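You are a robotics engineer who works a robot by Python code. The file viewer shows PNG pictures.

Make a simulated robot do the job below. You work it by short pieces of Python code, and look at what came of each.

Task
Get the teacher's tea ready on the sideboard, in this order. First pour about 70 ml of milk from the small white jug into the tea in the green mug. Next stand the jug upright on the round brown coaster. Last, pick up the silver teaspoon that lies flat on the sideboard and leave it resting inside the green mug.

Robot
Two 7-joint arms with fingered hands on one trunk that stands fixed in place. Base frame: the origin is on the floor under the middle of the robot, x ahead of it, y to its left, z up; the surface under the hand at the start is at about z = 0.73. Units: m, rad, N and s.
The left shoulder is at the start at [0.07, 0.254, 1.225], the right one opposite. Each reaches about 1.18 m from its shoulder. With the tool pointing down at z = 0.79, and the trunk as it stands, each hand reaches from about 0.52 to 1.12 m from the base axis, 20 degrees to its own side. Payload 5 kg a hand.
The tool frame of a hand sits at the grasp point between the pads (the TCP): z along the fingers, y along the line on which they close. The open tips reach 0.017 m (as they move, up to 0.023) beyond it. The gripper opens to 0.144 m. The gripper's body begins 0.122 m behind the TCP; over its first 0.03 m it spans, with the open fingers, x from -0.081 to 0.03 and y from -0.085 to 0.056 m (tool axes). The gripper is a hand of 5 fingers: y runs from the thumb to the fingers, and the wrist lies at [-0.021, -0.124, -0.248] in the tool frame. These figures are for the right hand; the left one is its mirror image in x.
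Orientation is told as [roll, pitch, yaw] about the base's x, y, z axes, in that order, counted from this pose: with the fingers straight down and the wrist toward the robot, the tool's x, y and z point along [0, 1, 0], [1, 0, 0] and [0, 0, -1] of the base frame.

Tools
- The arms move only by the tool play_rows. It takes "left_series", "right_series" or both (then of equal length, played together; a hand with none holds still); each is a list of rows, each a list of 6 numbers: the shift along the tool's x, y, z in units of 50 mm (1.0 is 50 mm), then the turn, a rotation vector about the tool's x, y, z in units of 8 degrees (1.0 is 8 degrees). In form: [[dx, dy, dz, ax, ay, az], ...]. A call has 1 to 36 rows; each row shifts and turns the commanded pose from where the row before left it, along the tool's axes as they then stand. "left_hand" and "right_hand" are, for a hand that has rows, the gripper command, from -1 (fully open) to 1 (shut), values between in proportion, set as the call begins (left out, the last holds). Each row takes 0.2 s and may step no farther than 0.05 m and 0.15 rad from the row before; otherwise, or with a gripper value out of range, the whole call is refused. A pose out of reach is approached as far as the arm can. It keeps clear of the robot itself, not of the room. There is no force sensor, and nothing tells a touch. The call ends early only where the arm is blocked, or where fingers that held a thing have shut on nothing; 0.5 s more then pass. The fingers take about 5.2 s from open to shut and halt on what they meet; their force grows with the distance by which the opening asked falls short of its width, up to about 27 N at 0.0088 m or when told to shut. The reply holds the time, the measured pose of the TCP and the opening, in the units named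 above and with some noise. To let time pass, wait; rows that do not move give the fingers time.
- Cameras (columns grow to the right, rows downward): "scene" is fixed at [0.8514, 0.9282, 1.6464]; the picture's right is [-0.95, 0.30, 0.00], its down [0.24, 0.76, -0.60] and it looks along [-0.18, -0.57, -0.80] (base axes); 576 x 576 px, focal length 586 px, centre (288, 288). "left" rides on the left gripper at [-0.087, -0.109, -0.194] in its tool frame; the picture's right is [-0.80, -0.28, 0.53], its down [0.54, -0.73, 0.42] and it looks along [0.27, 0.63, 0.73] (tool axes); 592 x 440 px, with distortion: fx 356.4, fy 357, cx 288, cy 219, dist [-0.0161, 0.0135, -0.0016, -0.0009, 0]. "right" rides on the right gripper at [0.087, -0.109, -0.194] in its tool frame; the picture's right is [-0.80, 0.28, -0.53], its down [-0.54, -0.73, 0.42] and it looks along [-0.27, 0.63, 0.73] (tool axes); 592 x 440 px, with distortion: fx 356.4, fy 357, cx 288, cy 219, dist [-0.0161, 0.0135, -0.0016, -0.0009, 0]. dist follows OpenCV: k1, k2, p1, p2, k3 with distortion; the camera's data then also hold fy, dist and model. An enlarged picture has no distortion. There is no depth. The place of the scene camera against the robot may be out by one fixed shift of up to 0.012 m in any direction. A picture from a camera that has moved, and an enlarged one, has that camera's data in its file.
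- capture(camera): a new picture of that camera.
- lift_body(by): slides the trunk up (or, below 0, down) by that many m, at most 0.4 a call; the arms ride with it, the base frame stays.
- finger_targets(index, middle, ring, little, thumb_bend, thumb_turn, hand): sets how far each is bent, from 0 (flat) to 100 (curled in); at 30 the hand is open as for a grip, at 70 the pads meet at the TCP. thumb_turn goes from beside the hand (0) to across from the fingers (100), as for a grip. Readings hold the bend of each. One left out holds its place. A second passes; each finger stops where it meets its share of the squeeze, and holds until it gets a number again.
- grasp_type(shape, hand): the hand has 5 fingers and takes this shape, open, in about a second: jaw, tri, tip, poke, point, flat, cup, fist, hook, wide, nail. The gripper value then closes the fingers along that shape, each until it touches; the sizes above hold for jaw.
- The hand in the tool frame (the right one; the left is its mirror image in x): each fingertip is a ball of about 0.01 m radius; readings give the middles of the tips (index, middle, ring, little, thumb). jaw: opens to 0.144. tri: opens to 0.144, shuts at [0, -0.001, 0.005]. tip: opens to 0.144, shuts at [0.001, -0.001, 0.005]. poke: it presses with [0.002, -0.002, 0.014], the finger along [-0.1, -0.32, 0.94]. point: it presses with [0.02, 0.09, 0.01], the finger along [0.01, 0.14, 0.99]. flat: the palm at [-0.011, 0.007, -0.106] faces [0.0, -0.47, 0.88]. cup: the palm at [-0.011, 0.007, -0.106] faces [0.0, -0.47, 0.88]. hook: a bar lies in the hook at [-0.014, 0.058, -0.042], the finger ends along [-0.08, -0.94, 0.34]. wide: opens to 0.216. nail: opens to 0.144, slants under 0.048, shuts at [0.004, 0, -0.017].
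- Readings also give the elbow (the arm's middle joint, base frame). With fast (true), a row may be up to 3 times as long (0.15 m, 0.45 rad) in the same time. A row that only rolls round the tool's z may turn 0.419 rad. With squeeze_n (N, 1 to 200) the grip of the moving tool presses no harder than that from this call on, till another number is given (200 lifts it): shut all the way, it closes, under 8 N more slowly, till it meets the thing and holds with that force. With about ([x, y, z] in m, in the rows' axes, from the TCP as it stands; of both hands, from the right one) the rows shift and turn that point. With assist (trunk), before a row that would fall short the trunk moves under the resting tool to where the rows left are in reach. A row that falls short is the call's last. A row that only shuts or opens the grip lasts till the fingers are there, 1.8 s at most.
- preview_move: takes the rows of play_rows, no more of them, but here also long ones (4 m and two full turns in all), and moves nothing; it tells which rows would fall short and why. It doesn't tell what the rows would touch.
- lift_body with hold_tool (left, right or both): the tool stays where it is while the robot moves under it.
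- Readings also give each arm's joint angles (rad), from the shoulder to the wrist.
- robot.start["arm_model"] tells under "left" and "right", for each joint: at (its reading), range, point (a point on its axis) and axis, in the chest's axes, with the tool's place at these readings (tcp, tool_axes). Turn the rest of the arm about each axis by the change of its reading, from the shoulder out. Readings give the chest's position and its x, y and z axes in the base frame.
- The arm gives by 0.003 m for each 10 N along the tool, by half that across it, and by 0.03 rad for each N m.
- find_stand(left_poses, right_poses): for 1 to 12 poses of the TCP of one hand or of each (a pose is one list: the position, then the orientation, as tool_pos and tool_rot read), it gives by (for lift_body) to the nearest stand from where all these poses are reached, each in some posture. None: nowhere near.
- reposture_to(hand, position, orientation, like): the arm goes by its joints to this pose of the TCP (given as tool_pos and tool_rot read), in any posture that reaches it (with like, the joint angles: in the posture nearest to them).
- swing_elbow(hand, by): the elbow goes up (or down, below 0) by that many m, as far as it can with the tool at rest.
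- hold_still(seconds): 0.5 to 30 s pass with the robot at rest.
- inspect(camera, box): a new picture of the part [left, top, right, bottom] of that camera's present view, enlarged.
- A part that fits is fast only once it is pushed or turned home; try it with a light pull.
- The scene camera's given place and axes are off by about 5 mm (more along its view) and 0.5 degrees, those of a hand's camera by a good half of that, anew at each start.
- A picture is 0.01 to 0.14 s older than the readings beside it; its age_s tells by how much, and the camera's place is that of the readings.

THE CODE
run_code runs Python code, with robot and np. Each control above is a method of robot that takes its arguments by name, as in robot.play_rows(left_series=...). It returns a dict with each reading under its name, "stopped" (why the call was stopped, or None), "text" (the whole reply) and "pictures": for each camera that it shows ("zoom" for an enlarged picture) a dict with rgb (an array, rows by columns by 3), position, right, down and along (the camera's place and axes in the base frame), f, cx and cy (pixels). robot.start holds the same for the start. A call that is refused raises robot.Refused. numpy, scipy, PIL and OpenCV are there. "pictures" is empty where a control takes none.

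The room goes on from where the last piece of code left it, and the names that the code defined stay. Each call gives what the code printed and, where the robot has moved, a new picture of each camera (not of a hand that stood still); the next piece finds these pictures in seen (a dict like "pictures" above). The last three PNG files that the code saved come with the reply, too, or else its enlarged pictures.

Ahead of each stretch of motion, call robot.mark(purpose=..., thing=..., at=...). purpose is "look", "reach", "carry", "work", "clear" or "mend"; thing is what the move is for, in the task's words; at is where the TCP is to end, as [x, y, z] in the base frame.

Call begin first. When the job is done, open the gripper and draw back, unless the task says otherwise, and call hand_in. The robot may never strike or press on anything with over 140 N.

Request:
begin()

```text
The code runs in /workdir/runs/start0.
clock: 0.0
left_tool_pos: [0.5623, 0.6054, 1.0936]
left_tool_rot: [0.001, 0.002, 0.0]
left_grip_width: 0.1433
left_shape: jaw
left_bend: [30.0, 30.0, 30.0, 30.0, 30.0, 97.0]
left_fingertips: [[-0.0091, 0.0807, 0.0048], [0.0157, 0.0817, 0.0062], [0.0382, 0.0831, -0.0002], [0.0616, 0.0801, -0.0259], [-0.0007, -0.0823, 0.0029]]
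left_joint angles: [0.058, 1.185, 0.564, 2.044, 1.257, -1.66, 0.244]
left_elbow: [0.1067, 0.6934, 1.0673]
right_tool_pos: [0.831, 0.0707, 1.1172]
right_tool_rot: [-0.002, 0.001, -0.001]
right_grip_width: 0.144
right_shape: jaw
right_bend: [30.0, 30.0, 30.0, 30.0, 30.0, 97.0]
right_fingertips: [[0.0085, 0.081, 0.0048], [-0.0166, 0.0817, 0.0063], [-0.039, 0.0829, 0.0004], [-0.0609, 0.0788, -0.0263], [0.0, -0.0828, 0.0038]]
right_joint angles: [1.147, -0.098, -0.564, 1.482, 0.199, -1.95, 0.62]
right_elbow: [0.5035, -0.1889, 1.0613]
trunk travel left (down, up): [-0.322, 0.618]
chest position: [0.0066, 0.0053, 1.2247]
chest axes: [[1.0, -0.0004, -0.0051], [0.0004, 1.0, -0.0032], [0.0051, 0.0032, 1.0]]
at 0 s; pictures: scene, right, left
```

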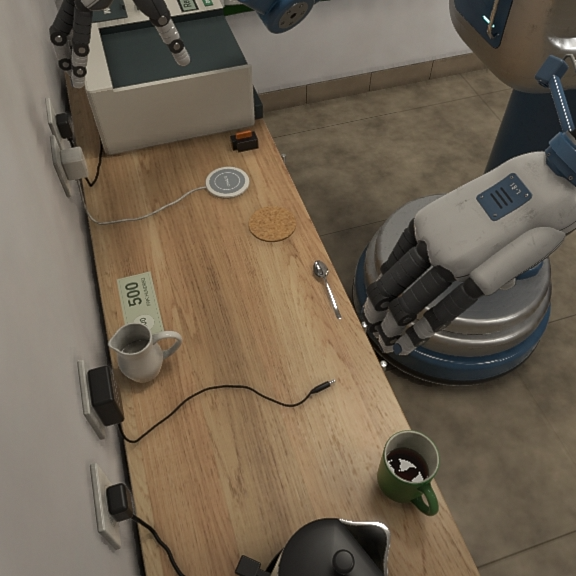

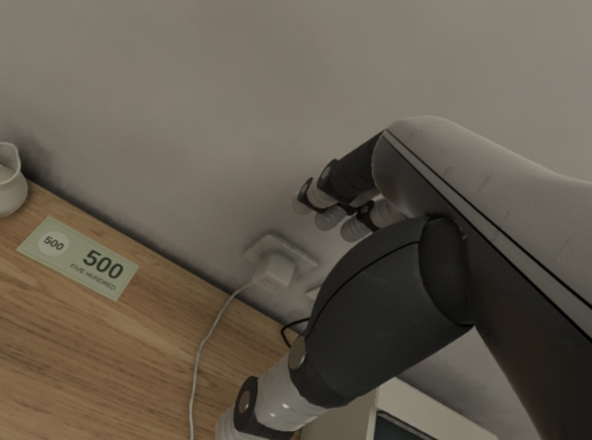

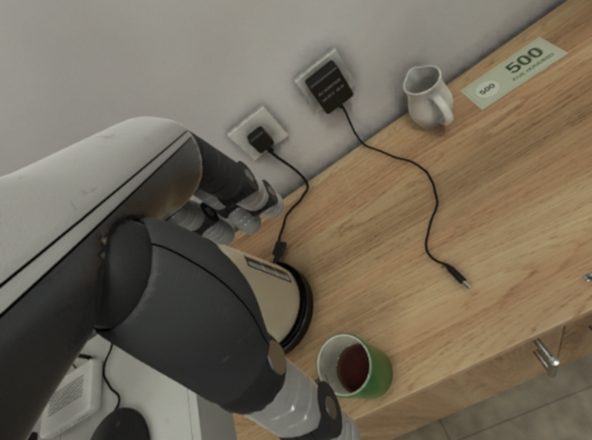

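```python
import pprint
s=robot.start
for k,v in s.items():
    if k not in('pictures','text'): print(k, v)
for c,p in s['pictures'].items():
    print(c,{k:(v if k!='rgb' else v.shape) for k,v in p.items()})
from PIL import Image
Z={}
for n,b in dict(jug=[95,305,195,405],mug=[360,420,460,520],spoon=[240,190,380,330]).items():
    r=robot.inspect(camera='scene',box=b)
    Z[n]=r['pictures']['zoom']
    print({k:(v if k!='rgb' else v.shape) for k,v in Z[n].items()})
    Image.fromarray(Z[n]['rgb']).save(n+'.png')
```

```text
stopped None
clock 0.0
left_tool_pos [0.5623, 0.6054, 1.0936]
left_tool_rot [0.001, 0.002, 0.0]
left_grip_width 0.1433
left_shape jaw
left_bend [30.0, 30.0, 30.0, 30.0, 30.0, 97.0]
left_fingertips [[-0.0091, 0.0807, 0.0048], [0.0157, 0.0817, 0.0062], [0.0382, 0.0831, -0.0002], [0.0616, 0.0801, -0.0259], [-0.0007, -0.0823, 0.0029]]
left_joint angles [0.058, 1.185, 0.564, 2.044, 1.257, -1.66, 0.244]
left_elbow [0.1067, 0.6934, 1.0673]
right_tool_pos [0.831, 0.0707, 1.1172]
right_tool_rot [-0.002, 0.001, -0.001]
right_grip_width 0.144
right_shape jaw
right_bend [30.0, 30.0, 30.0, 30.0, 30.0, 97.0]
right_fingertips [[0.0085, 0.081, 0.0048], [-0.0166, 0.0817, 0.0063], [-0.039, 0.0829, 0.0004], [-0.0609, 0.0788, -0.0263], [0.0, -0.0828, 0.0038]]
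right_joint angles [1.147, -0.098, -0.564, 1.482, 0.199, -1.95, 0.62]
right_elbow [0.5035, -0.1889, 1.0613]
trunk travel left (down, up) [-0.322, 0.618]
chest position [0.0066, 0.0053, 1.2247]
chest axes [[1.0, -0.0004, -0.0051], [0.0004, 1.0, -0.0032], [0.0051, 0.0032, 1.0]]
arm_model {'left': {'at': [0.05847, 1.1849, 0.56426, 2.04378, 1.25734, -1.66051, 0.24452], 'range': [[-1.15192, 2.96706], [-0.40143, 2.56563], [-2.56563, 2.56563], [0.03491, 2.51327], [-2.86234, 2.86234], [-2.00713, 2.00713], [-3.00197, 3.00197]], 'point': [[0.0637, 0.1677, 0.0013], [0.0637, 0.2498, 0.0016], [0.0671, 0.38, -0.0507], [0.1034, 0.6909, -0.1535], [0.2156, 0.6893, -0.0654], [0.4247, 0.6173, 0.128], [0.4582, 0.6176, 0.0844]], 'axis': [[0.0, -1.0, -0.0032], [0.998, -0.0002, 0.0635], [-0.0239, -0.9277, 0.3726], [0.5834, -0.3155, -0.7484], [-0.7118, 0.2451, -0.6582], [-0.1921, -0.9694, -0.1531], [-0.6091, -0.0046, 0.7931]], 'slides': [False, False, False, False, False, False, False], 'tcp': [0.5513, 0.5974, -0.1192], 'tool_axes': [[0.0, 1.0, 0.0058], [1.0, -0.0001, 0.0092], [0.0092, 0.0058, -0.9999]]}, 'right': {'at': [1.14738, -0.09844, -0.56392, 1.48196, 0.19862, -1.94936, 0.62046], 'range': [[-1.15192, 2.96706], [-0.40143, 2.56563], [-2.56563, 2.56563], [0.03491, 2.51327], [-2.86234, 2.86234], [-2.00713, 2.00713], [-3.00197, 3.00197]], 'point': [[0.0637, -0.1756, 0.0002], [0.0637, -0.2577, -0.0001], [0.1914, -0.2437, -0.0568], [0.4997, -0.1924, -0.1611], [0.5824, -0.1165, -0.0732], [0.6925, 0.041, 0.149], [0.726, 0.0413, 0.1054]], 'axis': [[0.0, -1.0, -0.0032], [-0.4062, 0.0029, -0.9138], [0.9094, 0.0997, -0.4039], [0.2931, -0.8425, 0.452], [0.3747, 0.5361, 0.7564], [0.4609, -0.8156, 0.3498], [0.609, 0.004, -0.7931]], 'slides': [False, False, False, False, False, False, False], 'tcp': [0.8191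, 0.0636, -0.098], 'tool_axes': [[0.0003, 1.0, 0.0053], [1.0, -0.0003, 0.0091], [0.0091, 0.0053, -0.9999]]}}
scene {'position': array([0.8514, 0.9282, 1.6464]), 'right': array([-0.9529,  0.3034,  0.    ]), 'down': array([ 0.2423,  0.7609, -0.602 ]), 'along': array([-0.1826, -0.5736, -0.7985]), 'f': 586.3, 'cx': 288.0, 'cy': 288.0, 'age_s': 0.029, 'rgb': (576, 576, 3)}
right {'position': array([0.7224, 0.1573, 1.3106]), 'right': array([ 0.2832, -0.796 ,  0.5349]), 'down': array([-0.7267, -0.5421, -0.422 ]), 'along': array([ 0.626 , -0.2691, -0.7319]), 'f': 356.4, 'cx': 288.0, 'cy': 219.0, 'fy': 357.0, 'dist': array([-0.0161,  0.0135, -0.0016, -0.0009,  0.    ]), 'model': 'radial', 'age_s': 0.018, 'rgb': (440, 592, 3)}
left {'position': array([0.4542, 0.5172, 1.2888]), 'right': array([-0.2859, -0.7962, -0.5332]), 'down': array([-0.7263,  0.5431, -0.4214]), 'along': array([ 0.6251,  0.2668, -0.7336]), 'f': 356.4, 'cx': 288.0, 'cy': 219.0, 'fy': 357.0, 'dist': array([-0.0161,  0.0135, -0.0016, -0.0009,  0.    ]), 'model': 'radial', 'age_s': 0.033, 'rgb': (440, 592, 3)}
{'position': array([0.8514, 0.9282, 1.6464]), 'right': array([-0.9529,  0.3034,  0.    ]), 'down': array([ 0.2423,  0.7609, -0.602 ]), 'along': array([-0.1826, -0.5736, -0.7985]), 'f': 3377.0, 'cx': 1111.7, 'cy': -97.9, 'age_s': 0.029, 'rgb': (576, 576, 3)}
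{'position': array([0.8514, 0.9282, 1.6464]), 'right': array([-0.9529,  0.3034,  0.    ]), 'down': array([ 0.2423,  0.7609, -0.602 ]), 'along': array([-0.1826, -0.5736, -0.7985]), 'f': 3377.0, 'cx': -414.7, 'cy': -760.3, 'age_s': 0.029, 'rgb': (576, 576, 3)}
{'position': array([0.8514, 0.9282, 1.6464]), 'right': array([-0.9529,  0.3034,  0.    ]), 'down': array([ 0.2423,  0.7609, -0.602 ]), 'along': array([-0.1826, -0.5736, -0.7985]), 'f': 2412.1, 'cx': 197.5, 'cy': 403.2, 'age_s': 0.029, 'rgb': (576, 576, 3)}
at 0 s; pictures: jug.png, mug.png, spoon.png
```

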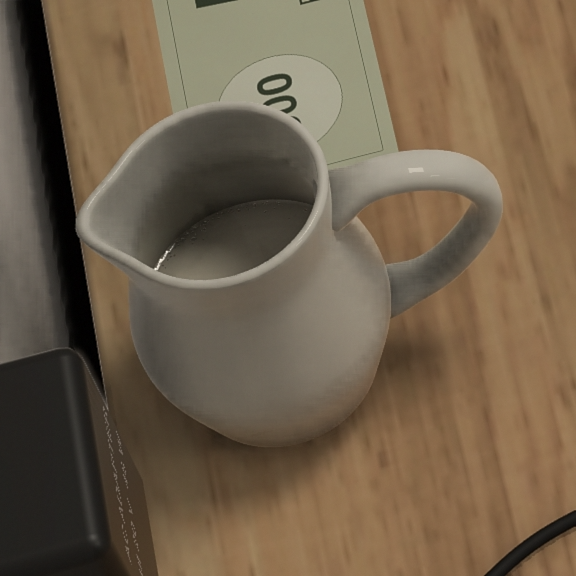

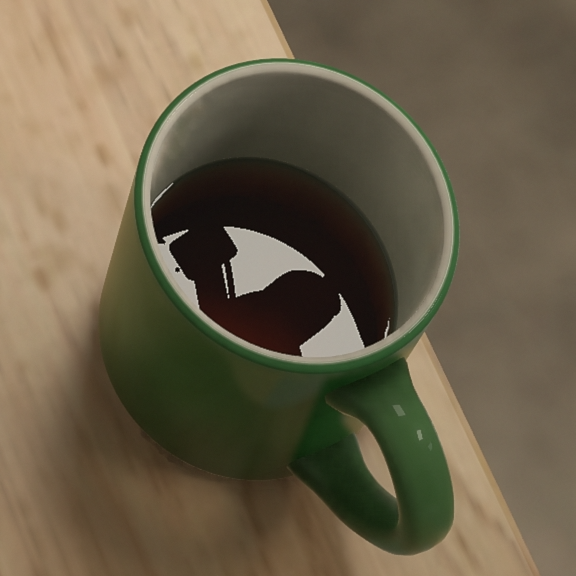

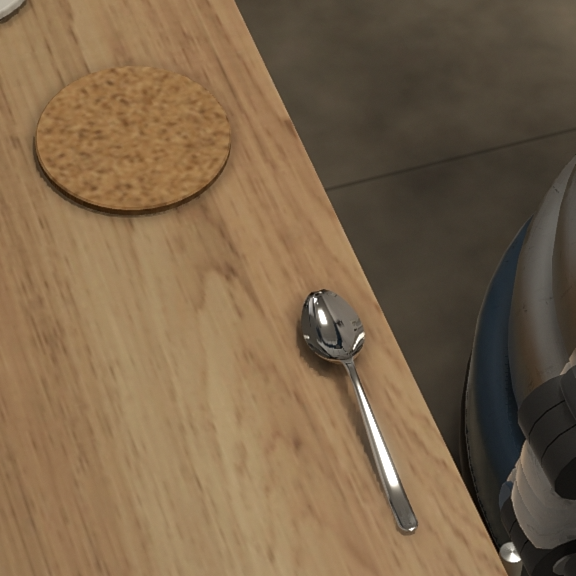

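```python
for n,(c,b) in dict(Ljug=('left',[385,55,470,140]),Lmug=('left',[305,320,405,410]),Rjug=('right',[0,130,90,220])).items():
    r=robot.inspect(camera=c,box=b)
    Z[n]=r['pictures']['zoom']
    print({k:(v if k!='rgb' else v.shape) for k,v in Z[n].items()})
    Image.fromarray(Z[n]['rgb']).save(n+'.png')
```

```text
{'position': array([0.4542, 0.5172, 1.2888]), 'right': array([-0.2859, -0.7962, -0.5332]), 'down': array([-0.7263,  0.5431, -0.4214]), 'along': array([ 0.6251,  0.2668, -0.7336]), 'f': 1855.7, 'cx': -433.2, 'cy': 854.7, 'age_s': 0.033, 'rgb': (444, 592, 3)}
{'position': array([0.4542, 0.5172, 1.2888]), 'right': array([-0.2859, -0.7962, -0.5332]), 'down': array([-0.7263,  0.5431, -0.4214]), 'along': array([ 0.6251,  0.2668, -0.7336]), 'f': 1737.8, 'cx': -33.2, 'cy': -493.2, 'age_s': 0.033, 'rgb': (444, 592, 3)}
{'position': array([0.7224, 0.1573, 1.3106]), 'right': array([ 0.2832, -0.796 ,  0.5349]), 'down': array([-0.7267, -0.5421, -0.422 ]), 'along': array([ 0.626 , -0.2691, -0.7319]), 'f': 1754.0, 'cx': 1494.6, 'cy': 437.3, 'age_s': 0.018, 'rgb': (444, 592, 3)}
at 0 s; pictures: Ljug.png, Lmug.png, Rjug.png
```

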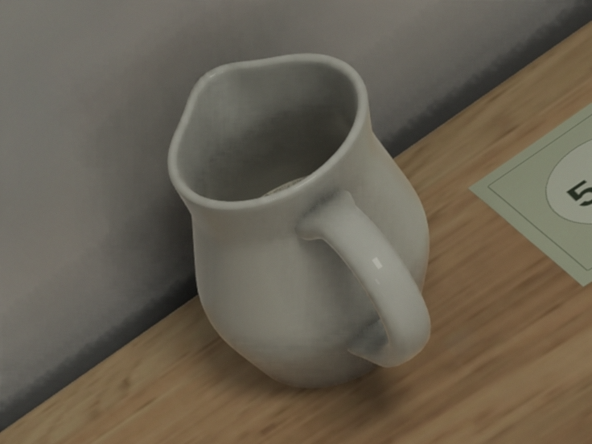

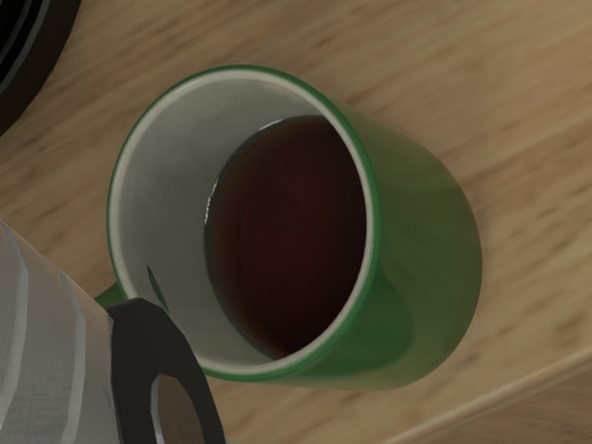

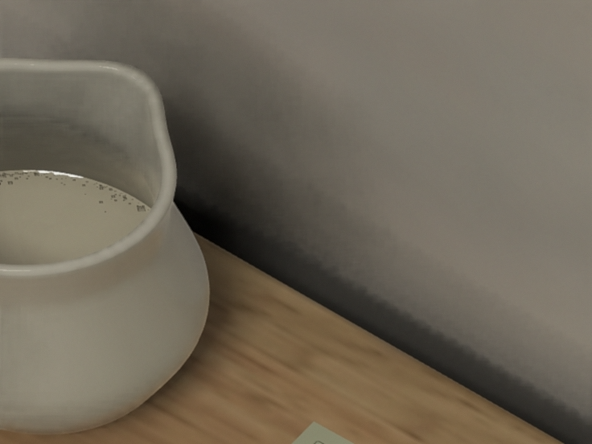

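```python
import cv2
from scipy.spatial.transform import Rotation as Rot
from scipy.optimize import least_squares
np.set_printoptions(precision=4,suppress=True,linewidth=160)
def camR(p): return np.array([p['right'],p['down'],p['along']])
def ray(p,u,v):
    fy=p.get('fy',p['f'])
    if p.get('dist') is not None:
        K=np.array([[p['f'],0,p['cx']],[0,fy,p['cy']],[0,0,1]])
        x,y=cv2.undistortPoints(np.array([[[u,v]]],float),K,np.array(p['dist']))[0,0]
    else: x,y=(u-p['cx'])/p['f'],(v-p['cy'])/fy
    d=camR(p).T@np.array([x,y,1]); return np.array(p['position']),d/np.linalg.norm(d)
def onz(p,u,v,z):
    o,d=ray(p,u,v); return o+d*(z-o[2])/d[2]
def proj(p,X):
    X=np.atleast_2d(X); c=(X-p['position'])@camR(p).T
    x=c[:,0]/c[:,2]; y=c[:,1]/c[:,2]
    if p.get('dist') is not None:
        k1,k2,p1,p2,k3=p['dist']; r2=x*x+y*y; k=1+k1*r2+k2*r2**2
        x,y=x*k+2*p1*x*y+p2*(r2+2*x*x), y*k+p1*(r2+2*y*y)+2*p2*x*y
    return np.c_[p['cx']+p['f']*x,p['cy']+p.get('fy',p['f'])*y]
def tri(*obs):
    A=np.zeros((3,3));b=np.zeros(3);rs=[]
    for p,u,v in obs:
        o,d=ray(p,u,v);M=np.eye(3)-np.outer(d,d);A+=M;b+=M@o;rs.append((M,o))
    X=np.linalg.solve(A,b); return X,[round(float(np.linalg.norm(M@(X-o))),4) for M,o in rs]
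S0,L0,R0=[s['pictures'][k] for k in('scene','left','right')]
print('note corners')
print(tri((S0,117,279),(L0,540,37),(R0,139,265)))
print(tri((S0,151,272),(L0,568,53),(R0,116,302)))
print(tri((S0,164,331),(L0,483,109),(R0,16,251)))
print('cable tip',tri((S0,334,381),(L0,470,288)))
print('spout',tri((Z['jug'],78,228),(Z['Ljug'],207,70),(Z['Rjug'],143,72)))
print('spoon end',tri((S0,340,318),(L0,585,278)))
for n,(u,v) in dict(coaster=(133,139),spoon_tip=(318,291),spoon_neck=(348,362),spoon_end=(409,532),edge1=(235,0),edge2=(505,576)).items():
    print(n,onz(Z['spoon'],u,v,0.73))
for n,(u,v) in dict(back1=(88,220),back2=(140,570),kettle=(335,540)).items():
    print(n,onz(S0,u,v,0.73))
Image.fromarray(S0['rgb']).resize((1152,1152),Image.LANCZOS).save('s.png')
Image.fromarray(L0['rgb']).resize((1184,880),Image.LANCZOS).save('l.png')
```

```text
note corners
(array([0.9568, 0.1522, 0.729 ]), [0.0055, 0.0065, 0.0037])
(array([0.891 , 0.1515, 0.7268]), [0.0043, 0.0049, 0.0023])
(array([0.8903, 0.3007, 0.7294]), [0.0049, 0.0054, 0.0011])
cable tip (array([0.6269, 0.4959, 0.7386]), [0.0039, 0.0039])
spout (array([0.9769, 0.3659, 0.8284]), [0.0034, 0.0037, 0.0006])
spoon end (array([0.5717, 0.3781, 0.7417]), [0.0039, 0.0039])
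coaster [0.6217 0.0962 0.73  ]
spoon_tip [0.5642 0.2219 0.73  ]
spoon_neck [0.5652 0.2682 0.73  ]
spoon_end [0.572  0.3696 0.73  ]
edge1 [0.539  0.0142 0.73  ]
edge2 [0.5392 0.4051 0.73  ]
back1 [ 0.9952 -0.0343  0.73  ]
back2 [0.9984 0.6888 0.73  ]
kettle [0.7172 0.7356 0.73  ]
at 0 s; pictures: s.png, l.png
```

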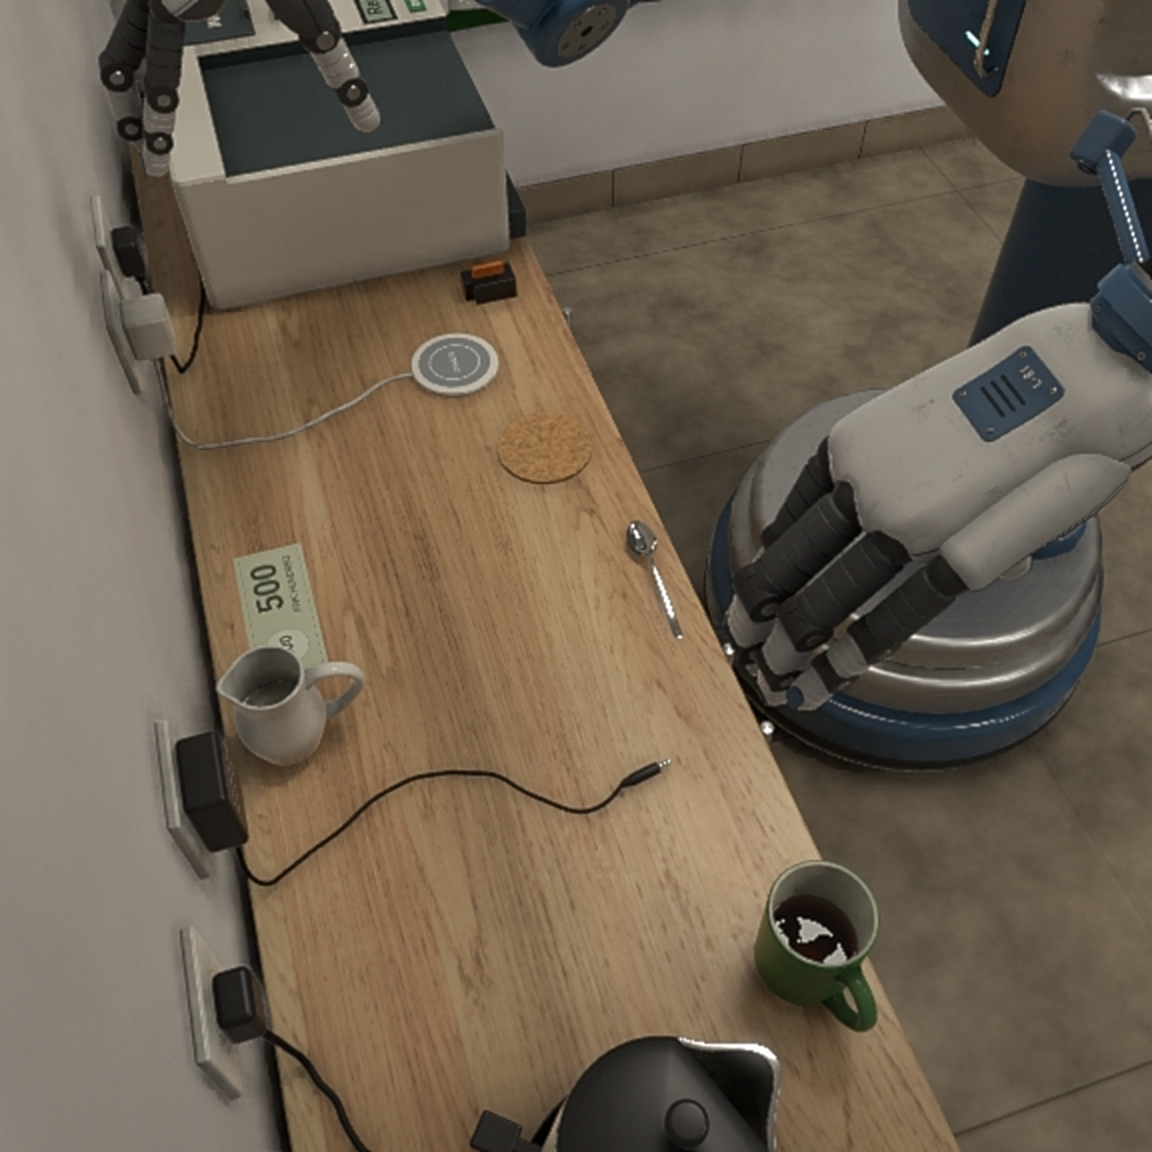

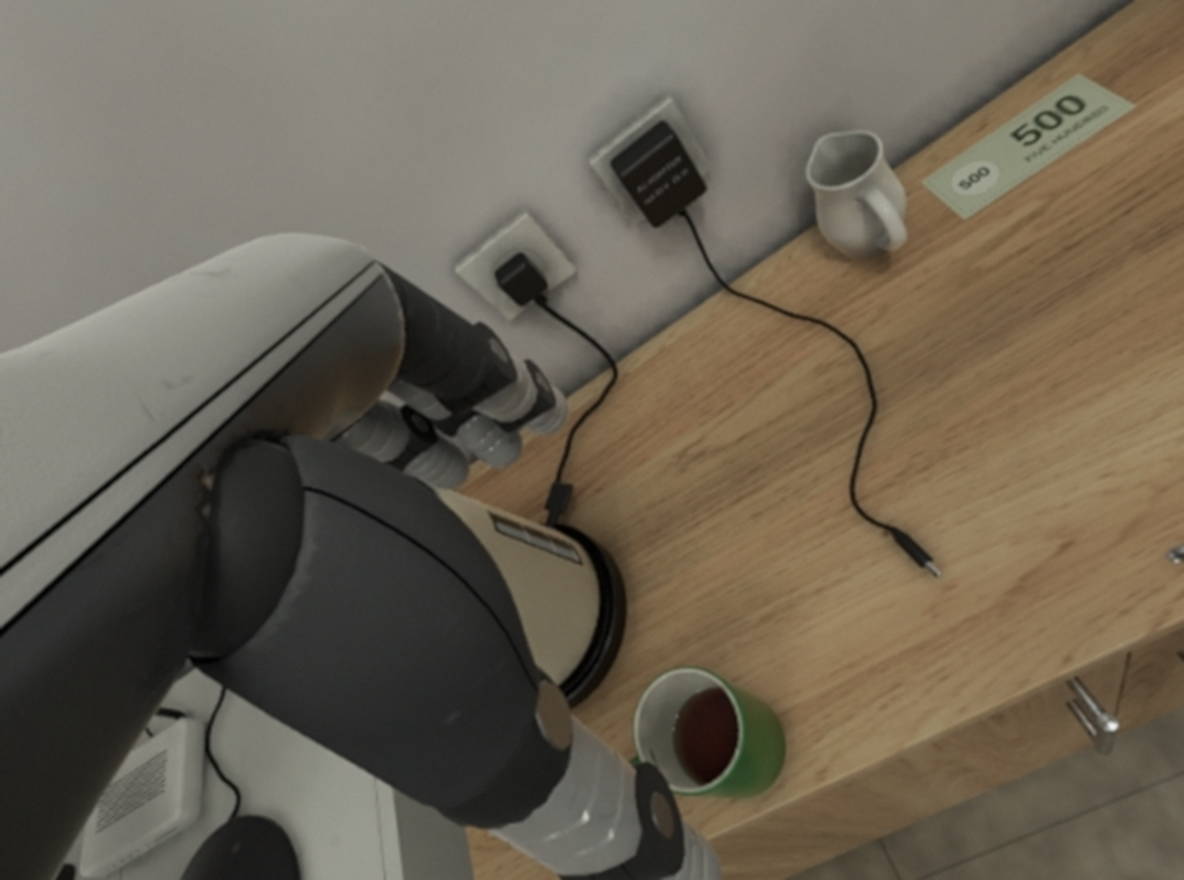

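```python
from PIL import ImageDraw
R00=np.array([[0,1,0],[1,0,0],[0,0,-1]],float).T
def rotm(rpy): return Rot.from_euler('xyz',rpy).as_matrix()@R00
def rpy(R): return Rot.from_matrix(R@R00.T).as_euler('xyz')
def pose(r,h): return np.array(r[h+'_tool_pos']),rotm(r[h+'_tool_rot'])
def tips(r,h):
    p,R=pose(r,h); return p+np.array(r[h+'_fingertips'])@R.T
def zoom(c,b,n=None):
    z=robot.inspect(camera=c,box=[int(x) for x in b])['pictures']['zoom']
    if n: Z[n]=z; Image.fromarray(z['rgb']).save(n+'.png')
    return z
def draw(p,sets,name,sc=1,r=2):
    im=Image.fromarray(p['rgb']); 
    if sc!=1: im=im.resize((int(im.width*sc),int(im.height*sc)),Image.LANCZOS)
    d=ImageDraw.Draw(im)
    for X,col in sets:
        for u,v in proj(p,X)*sc: d.ellipse([u-r,v-r,u+r,v+r],fill=col)
    im.save(name+'.png')
z=zoom('scene',[40,0,200,110],'ft_r'); draw(z,[(tips(s,'right'),'red')],'ft_r',1.5)
z=zoom('scene',[345,280,445,380],'ft_l'); draw(z,[(tips(s,'left'),'red')],'ft_l',1.5)
draw(L0,[(tips(s,'left'),'red')],'l',2)
```

```text
at 0 s; pictures: ft_r.png, ft_l.png, l.png
```

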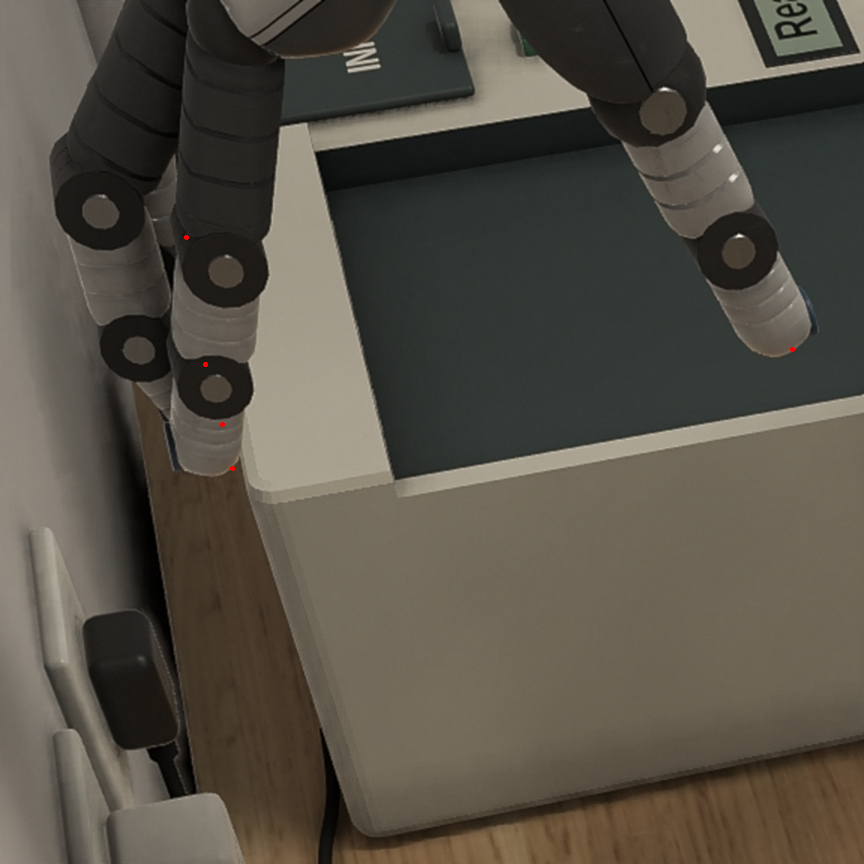

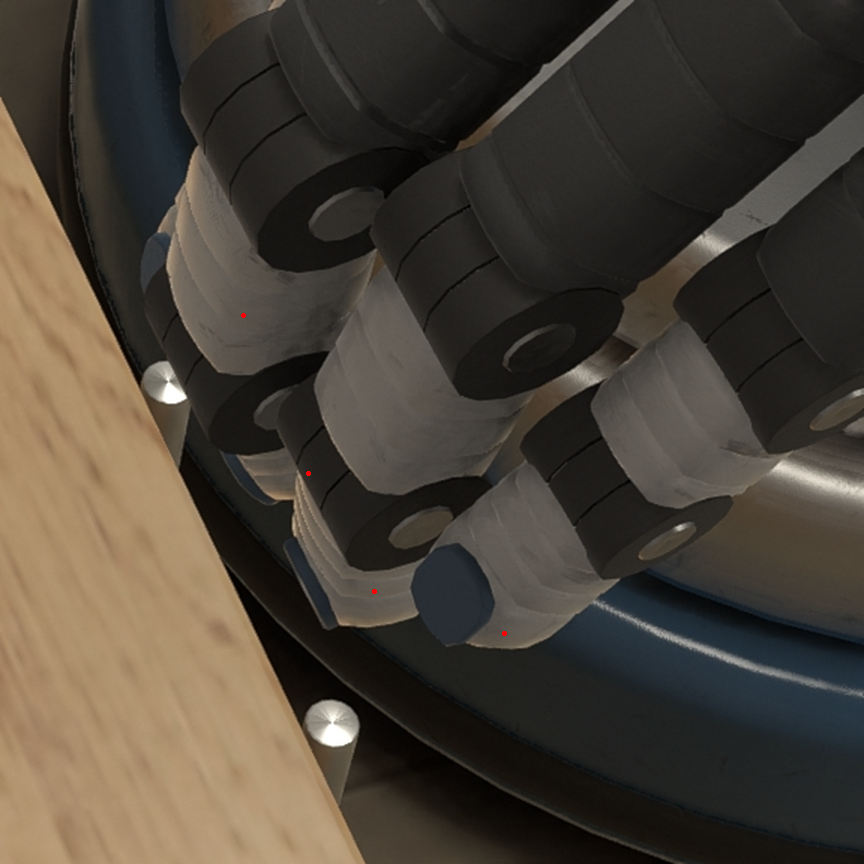

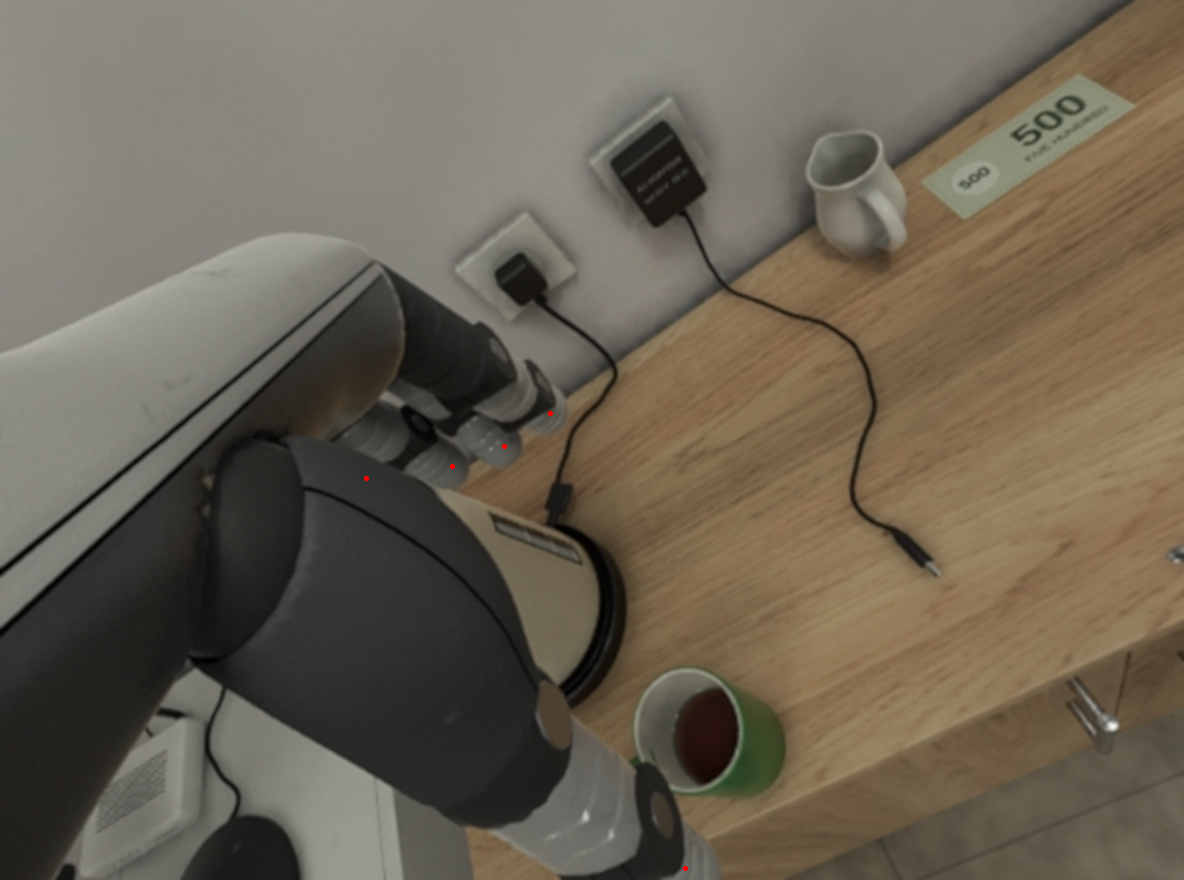

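```python
zoom('scene',[95,250,195,350],'nS'); zoom('left',[455,25,575,115],'nL'); zoom('right',[10,208,146,310],'nR')
```

```text
at 0 s; pictures: nS.png, nL.png, nR.png
```

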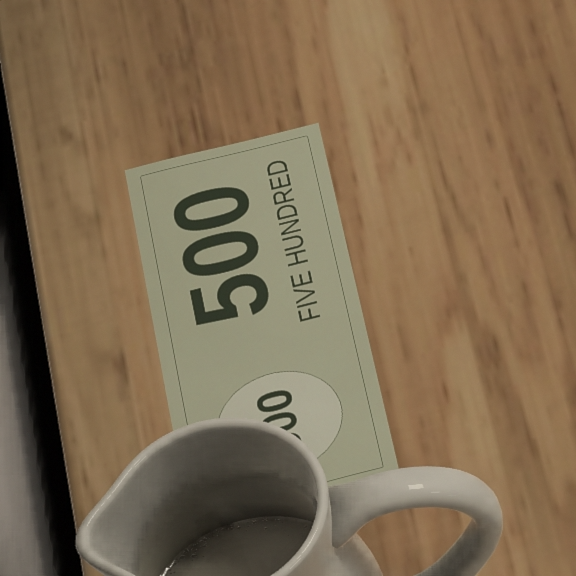

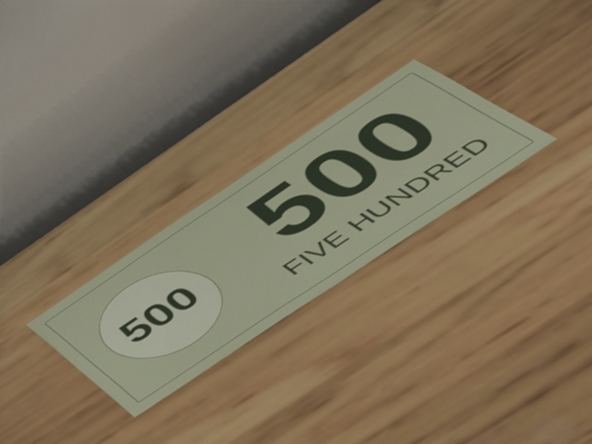

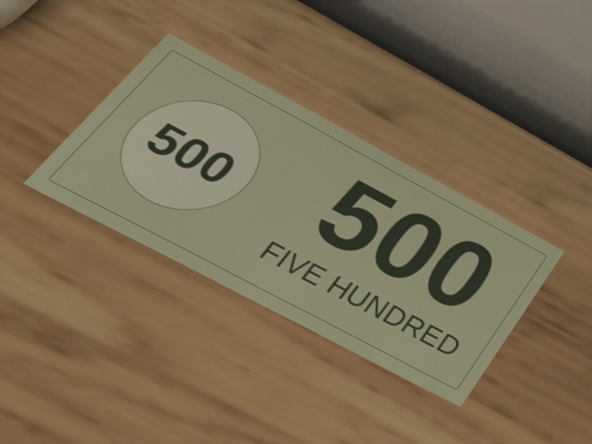

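```python
zoom('scene',[295,300,395,400],'cS'); zoom('left',[432,255,592,385],'cL'); zoom('scene',[40,350,240,550],'sS')
```

```text
at 0 s; pictures: cS.png, cL.png, sS.png
```

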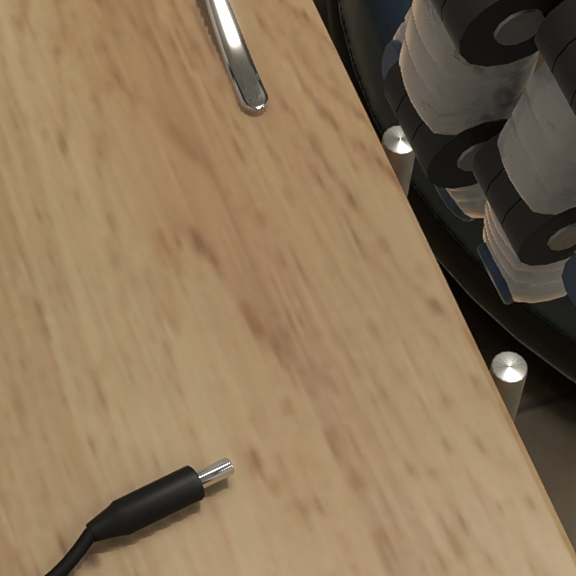

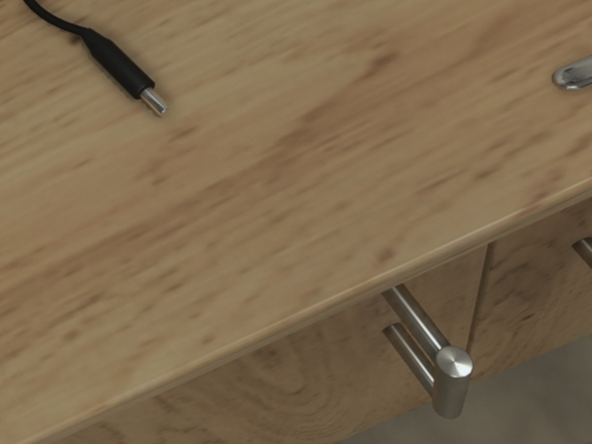

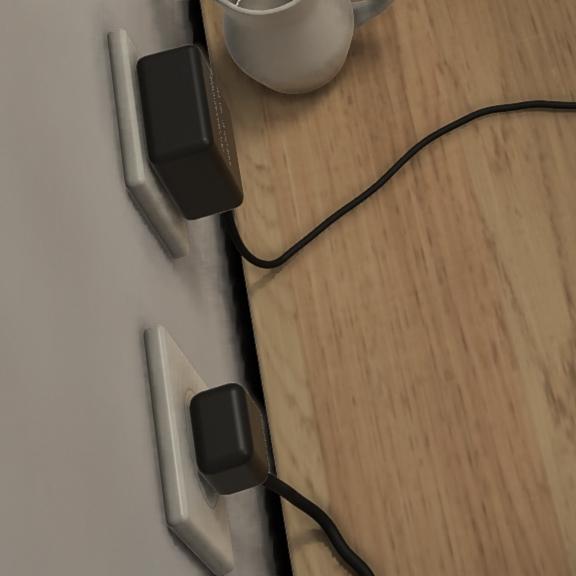

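```python
zoom('left',[215,40,375,170],'sL'); zoom('right',[225,220,335,305],'sR'); zoom('scene',[20,90,140,210],'s2S')
```

```text
at 0 s; pictures: sL.png, sR.png, s2S.png
```

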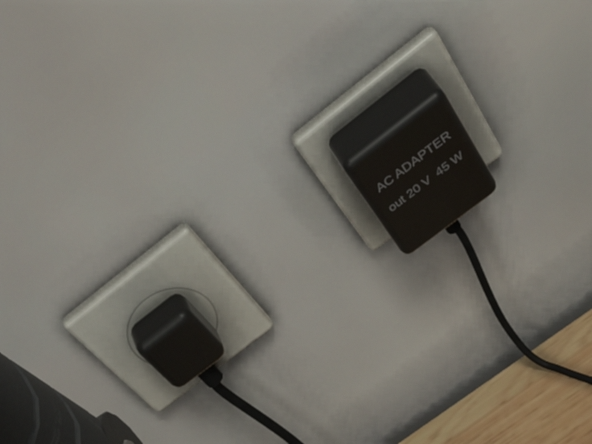

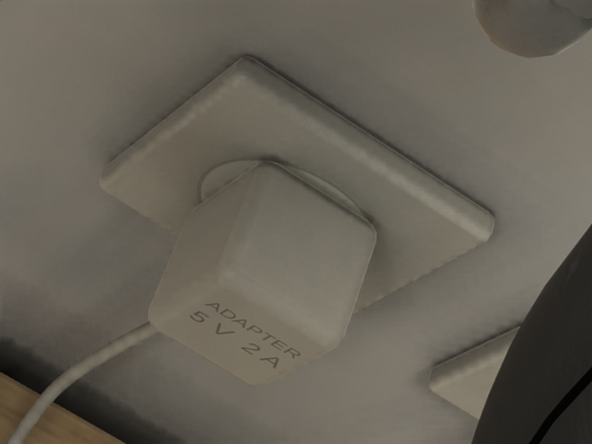

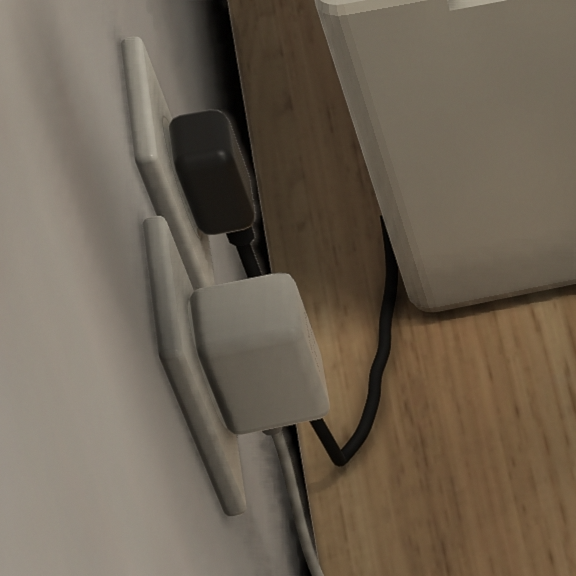

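```python
def fixc(p,c):
    q=dict(p); Rc=camR(p).T
    q['position']=np.array(p['position'])+Rc@c[:3]
    R2=Rc@Rot.from_rotvec(c[3:]).as_matrix()
    q['right'],q['down'],q['along']=R2.T
    return q
# (name, kind, [(cam,pic,u,v,sigma_px)])
ties=[
('n1','table',[('scene',Z['nS'],125,170,1.5),('left',Z['nL'],414,59,1.5),('right',Z['nR'],564,252,1.5)]),
('n2','table',[('scene',Z['nS'],318,123,1.5),('left',Z['nL'],556,139,1.5),('right',Z['nR'],461,407,1.5)]),
('n3i','table',[('scene',Z['nS'],383,466,1.5),('left',Z['nL'],138,402,1.5),('right',Z['nR'],49,179,1.5)]),
('n4','table',[('left',Z['nL'],26,325,1.5),('right',Z['nR'],169,33,1.5)]),
('ctip',None,[('scene',Z['cS'],231,465,2),('left',Z['cL'],163,111,2)]),
('cend',None,[('scene',Z['cS'],91,532,2),('left',Z['cL'],86,33,2)]),
('spend',None,[('scene',Z['cS'],258,112,3),('left',Z['cL'],553,81,3)]),
('hand',None,[('scene',Z['cS'],510,367,1.5),('left',Z['cL'],454,361,1.5)]),
('sock1',None,[('scene',Z['sS'],124,31,2),('left',Z['sL'],433,30,3)]),
('sock2',None,[('scene',Z['sS'],160,327,2),('left',Z['sL'],186,228,3)]),
('sock3',None,[('scene',Z['sS'],184,519,2),('left',Z['sL'],66,324,3)]),
('sock4',None,[('scene',Z['s2S'],162,217,3),('right',Z['sR'],489,233,5)]),
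('sock5',None,[('scene',Z['s2S'],243,512,3),('right',Z['sR'],103,186,5)]),
]
tr,tl=tips(s,'right'),tips(s,'left')
known=[('scene',Z['ft_r'],775/1.5,322/1.5,tr[4],4),('scene',Z['ft_r'],206/1.5,441/1.5,tr[0],4),
('scene',Z['ft_l'],497/1.5,578/1.5,tl[3],10),('scene',Z['ft_l'],368/1.5,550/1.5,tl[2],10),
('left',L0,545/2,413/2,tl[0],2),('left',L0,497/2,444/2,tl[1],2),('left',L0,445/2,464/2,tl[2],2)]
CI=dict(scene=0,left=1,right=2)
def BA(ties,known,verbose=True):
    X0=[tri(*[(p,u,v) for c,p,u,v,sg in o])[0] for n,k,o in ties]
    def res(x):
        C=x[:18].reshape(3,6); zt=x[18]; X=x[19:].reshape(-1,3); out=[]
        for (n,k,o),P in zip(ties,X):
            for c,p,u,v,sg in o:
                sg2=np.hypot(sg,0 if c=='scene' else 0.0008*p['f'])
                out+=list((proj(fixc(p,C[CI[c]]),P)[0]-[u,v])/sg2)
            if k=='table': out.append((P[2]-zt)/0.0004)
        for c,p,u,v,P,sg in known: out+=list((proj(fixc(p,C[CI[c]]),P)[0]-[u,v])/sg)
        out+=list(C[0]/[.008,.008,.01,.007,.007,.007])
        for i in(1,2): out+=list(C[i]/[.003,.003,.004,.005,.005,.005])
        out.append((zt-0.73)/0.005)
        return np.array(out)
    r=least_squares(res,np.r_[np.zeros(18),0.73,np.ravel(X0)],x_scale=0.005)
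    sd=np.sqrt(np.diag(np.linalg.inv(r.jac.T@r.jac)))
    if verbose:
        print('cost',r.cost,'maxres',np.abs(r.fun).max());print(r.x[:18].reshape(3,6));print('table',r.x[18],sd[18])
        for (n,k,o),P,e in zip(ties,r.x[19:].reshape(-1,3),sd[19:].reshape(-1,3)): print(n,P,e)
    return r.x[:18].reshape(3,6),r.x[18]
CC,ZT=BA(ties,known)
def F(p,c): return fixc(p,CC[CI[c]])
```

```text
cost 4.537683563099592 maxres 1.1001985190941472
[[ 0.0014  0.0042  0.0069 -0.0021  0.0012  0.0042]
 [ 0.0017  0.001  -0.0005  0.0014  0.0022 -0.0055]
 [-0.0013  0.002  -0.001  -0.0031 -0.0021  0.0001]]
table 0.7261958821967714 0.0030186315279811223
n1 [0.9549 0.1522 0.7262] [0.0021 0.0023 0.003 ]
n2 [0.8887 0.1522 0.7262] [0.0019 0.0022 0.003 ]
n3i [0.8931 0.2984 0.7262] [0.0019 0.0017 0.003 ]
n4 [0.9547 0.3033 0.7262] [0.0022 0.0018 0.003 ]
ctip [0.6265 0.4962 0.7328] [0.0016 0.0015 0.0033]
cend [0.6732 0.5034 0.7308] [0.0016 0.0014 0.0032]
spend [0.5721 0.3768 0.7283] [0.0018 0.0021 0.0042]
hand [0.5104 0.4589 0.6661] [0.002  0.0018 0.0045]
sock1 [0.994  0.4594 0.9389] [0.0019 0.0017 0.0025]
sock2 [0.9949 0.61   0.9385] [0.002  0.0015 0.0027]
sock3 [0.9952 0.6913 0.9381] [0.0021 0.0015 0.0028]
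sock4 [ 0.9942 -0.0426  0.9397] [0.0021 0.0038 0.0033]
sock5 [0.9951 0.037  0.8563] [0.0022 0.0032 0.0035]
at 0 s; pictures: none, as the robot has not moved
```

```python
from scipy.ndimage import map_coordinates, gaussian_filter
def circ(c,r,z,n=90,a=None):
    a=np.linspace(0,2*np.pi,n,endpoint=False) if a is None else a
    return np.c_[c[0]+r*np.cos(a),c[1]+r*np.sin(a),np.full(len(a),z)]
mS,mL=F(Z['mug'],'scene'),F(Z['Lmug'],'left')
# boundary green/white on the rim
def inner_contour(p,seed):
    im=p['rgb'].astype(float); g=(im[...,1]-im[...,0])/(im[...,1]+im[...,0]+1)
    m=(gaussian_filter(g,0.7)>0.09).astype(np.uint8)
    pts=[]
    for a in np.linspace(0,2*np.pi,120,endpoint=False):
        t=np.arange(100,200,0.25); u=seed[0]+t*np.cos(a); v=seed[1]+t*np.sin(a)
        val=map_coordinates(gaussian_filter(g,0.7),[v,u],order=1); br=map_coordinates(im[...,1],[v,u],order=1)
        i=np.where((val>0.09)&(br>45))[0]
        if len(i): pts.append((u[i[0]],v[i[0]]))
    return np.array(pts)
pS=inner_contour(mS,(297,215)); pL=inner_contour(mL,(243,222))
def fitcirc(obs,x0,fix=None):
    def res(x):
        return np.concatenate([[np.linalg.norm(onz(p,u,v,x[3])[:2]-x[:2])-x[2] for u,v in pts] for p,pts in obs])*1000
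    r=least_squares(res,x0,loss='cauchy',f_scale=0.3,x_scale=0.01); return r.x,np.median(np.abs(r.fun))
x,e=fitcirc([(mS,pS),(mL,pL)],[0.6,0.69,0.04,0.82]);print(x,e)
MUG=x
for p,pts in((mS,pS),(mL,pL)):
    P=np.array([onz(p,u,v,x[3]) for u,v in pts])
    r=least_squares(lambda y:1000*(np.linalg.norm(P[:,:2]-y[:2],axis=1)-y[2]),x[:3],loss='cauchy',f_scale=.3);print(r.x)
for p,n in((mS,'a'),(mL,'b')):
    draw(p,[(circ(x,x[2],x[3]),'red'),(circ(x,x[2]+0.001,ZT),'blue'),(circ(x,x[2]-0.003,x[3]-0.045),'yellow')],n,2,1.5)
```

```text
[0.587  0.6858 0.0386 0.8224] 0.1282262726984701
[0.5871 0.6857 0.0386]
[0.5869 0.686  0.0386]
at 0 s; pictures: a.png, b.png
```

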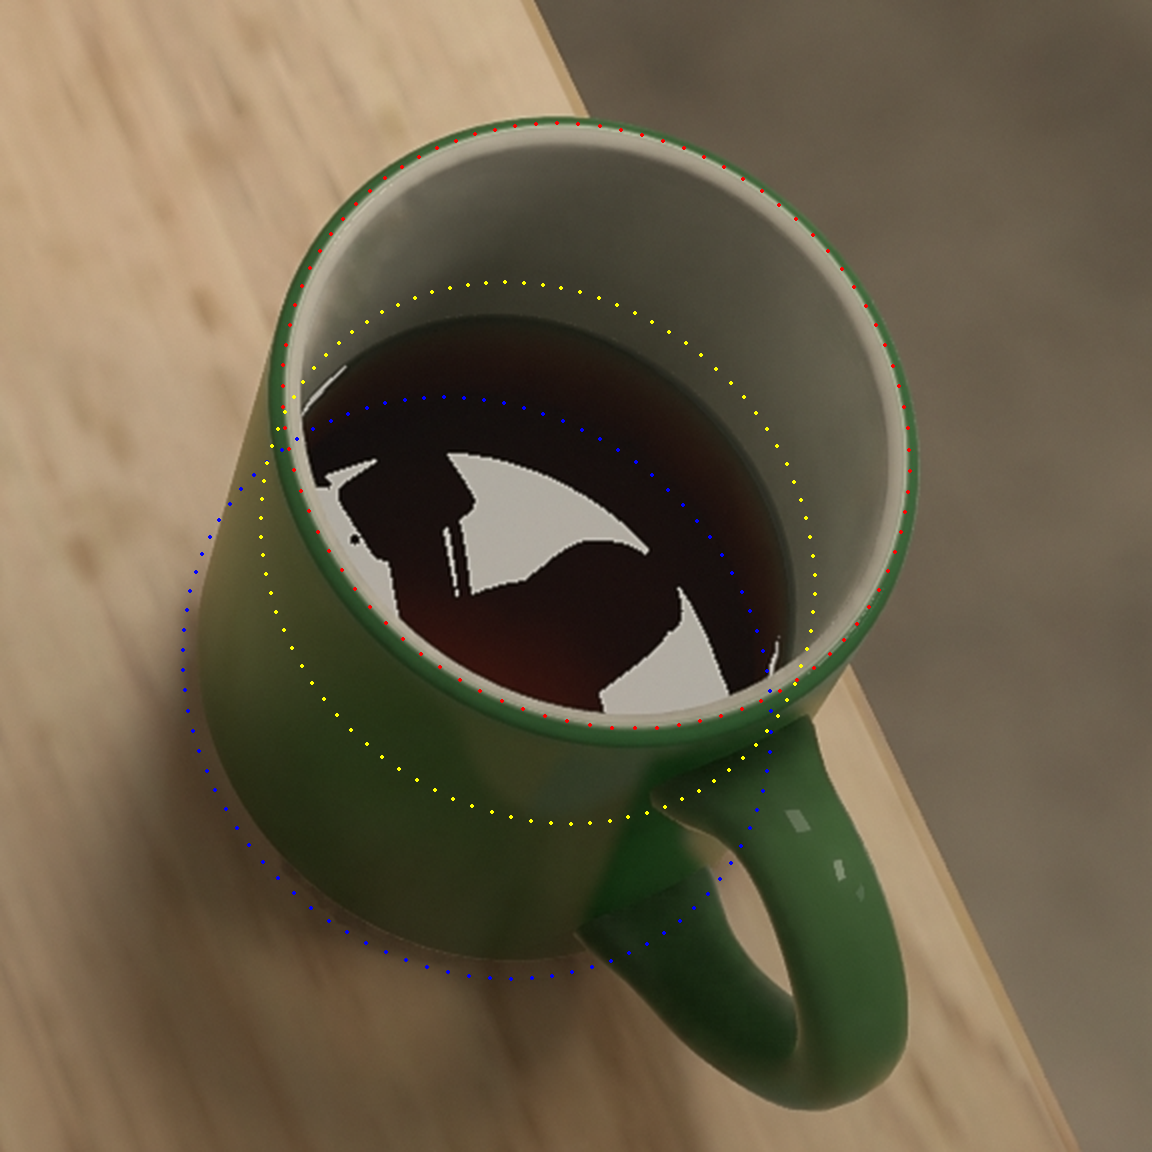

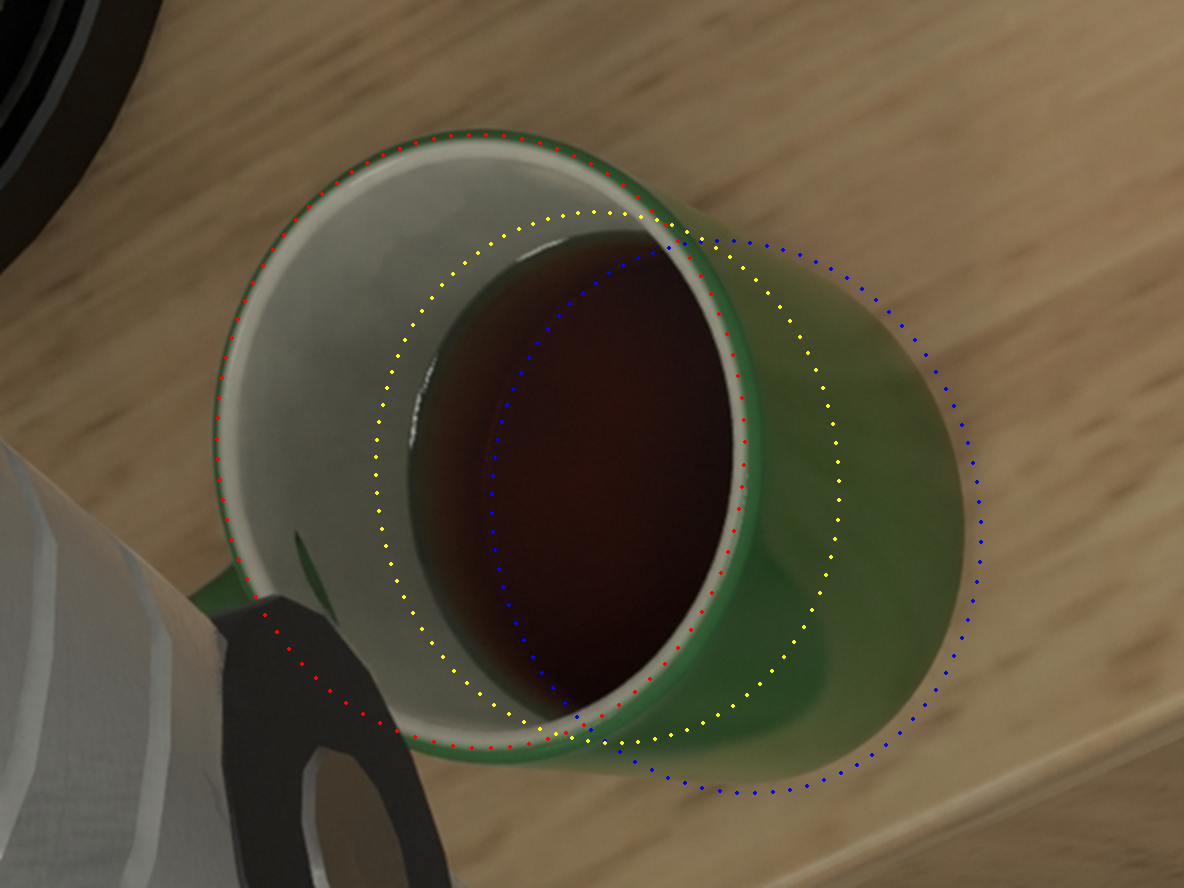

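```python
tS=np.array([(495,314),(400,332),(347,365),(600,335),(700,402),(760,485),(790,570),(794,630)])/2
tL=np.array([(630,230),(565,238),(517,259),(460,315),(425,380),(408,470),(420,565),(465,655),(545,720)])/2
def res(x): return np.concatenate([[np.linalg.norm(onz(p,u,v,x[1])[:2]-MUG[:2])-x[0] for u,v in pts] for p,pts in((mS,tS),(mL,tL))])*1000
r=least_squares(res,[0.034,0.77],x_scale=.01);print(r.x,r.fun)
jS,jL,jR=F(Z['jug'],'scene'),F(Z['Ljug'],'left'),F(Z['Rjug'],'right')
def big(p,name,sc=2,gain=1.5,sets=(),r=1.5):
    q=dict(p); q['rgb']=np.clip(p['rgb'].astype(float)*gain,0,255).astype(np.uint8); draw(q,sets,name,sc,r)
big(jS,'a');big(jL,'b');big(jR,'c')
```

```text
[0.0349 0.7676] [ 0.1882  0.1128 -0.2613  0.1307 -0.2509 -0.5247 -0.2552 -0.0409 -0.2423 -0.0845  0.1272 -0.1602 -0.1042  0.0284  0.3474  0.6466  0.3429]
at 0 s; pictures: a.png, b.png, c.png
```

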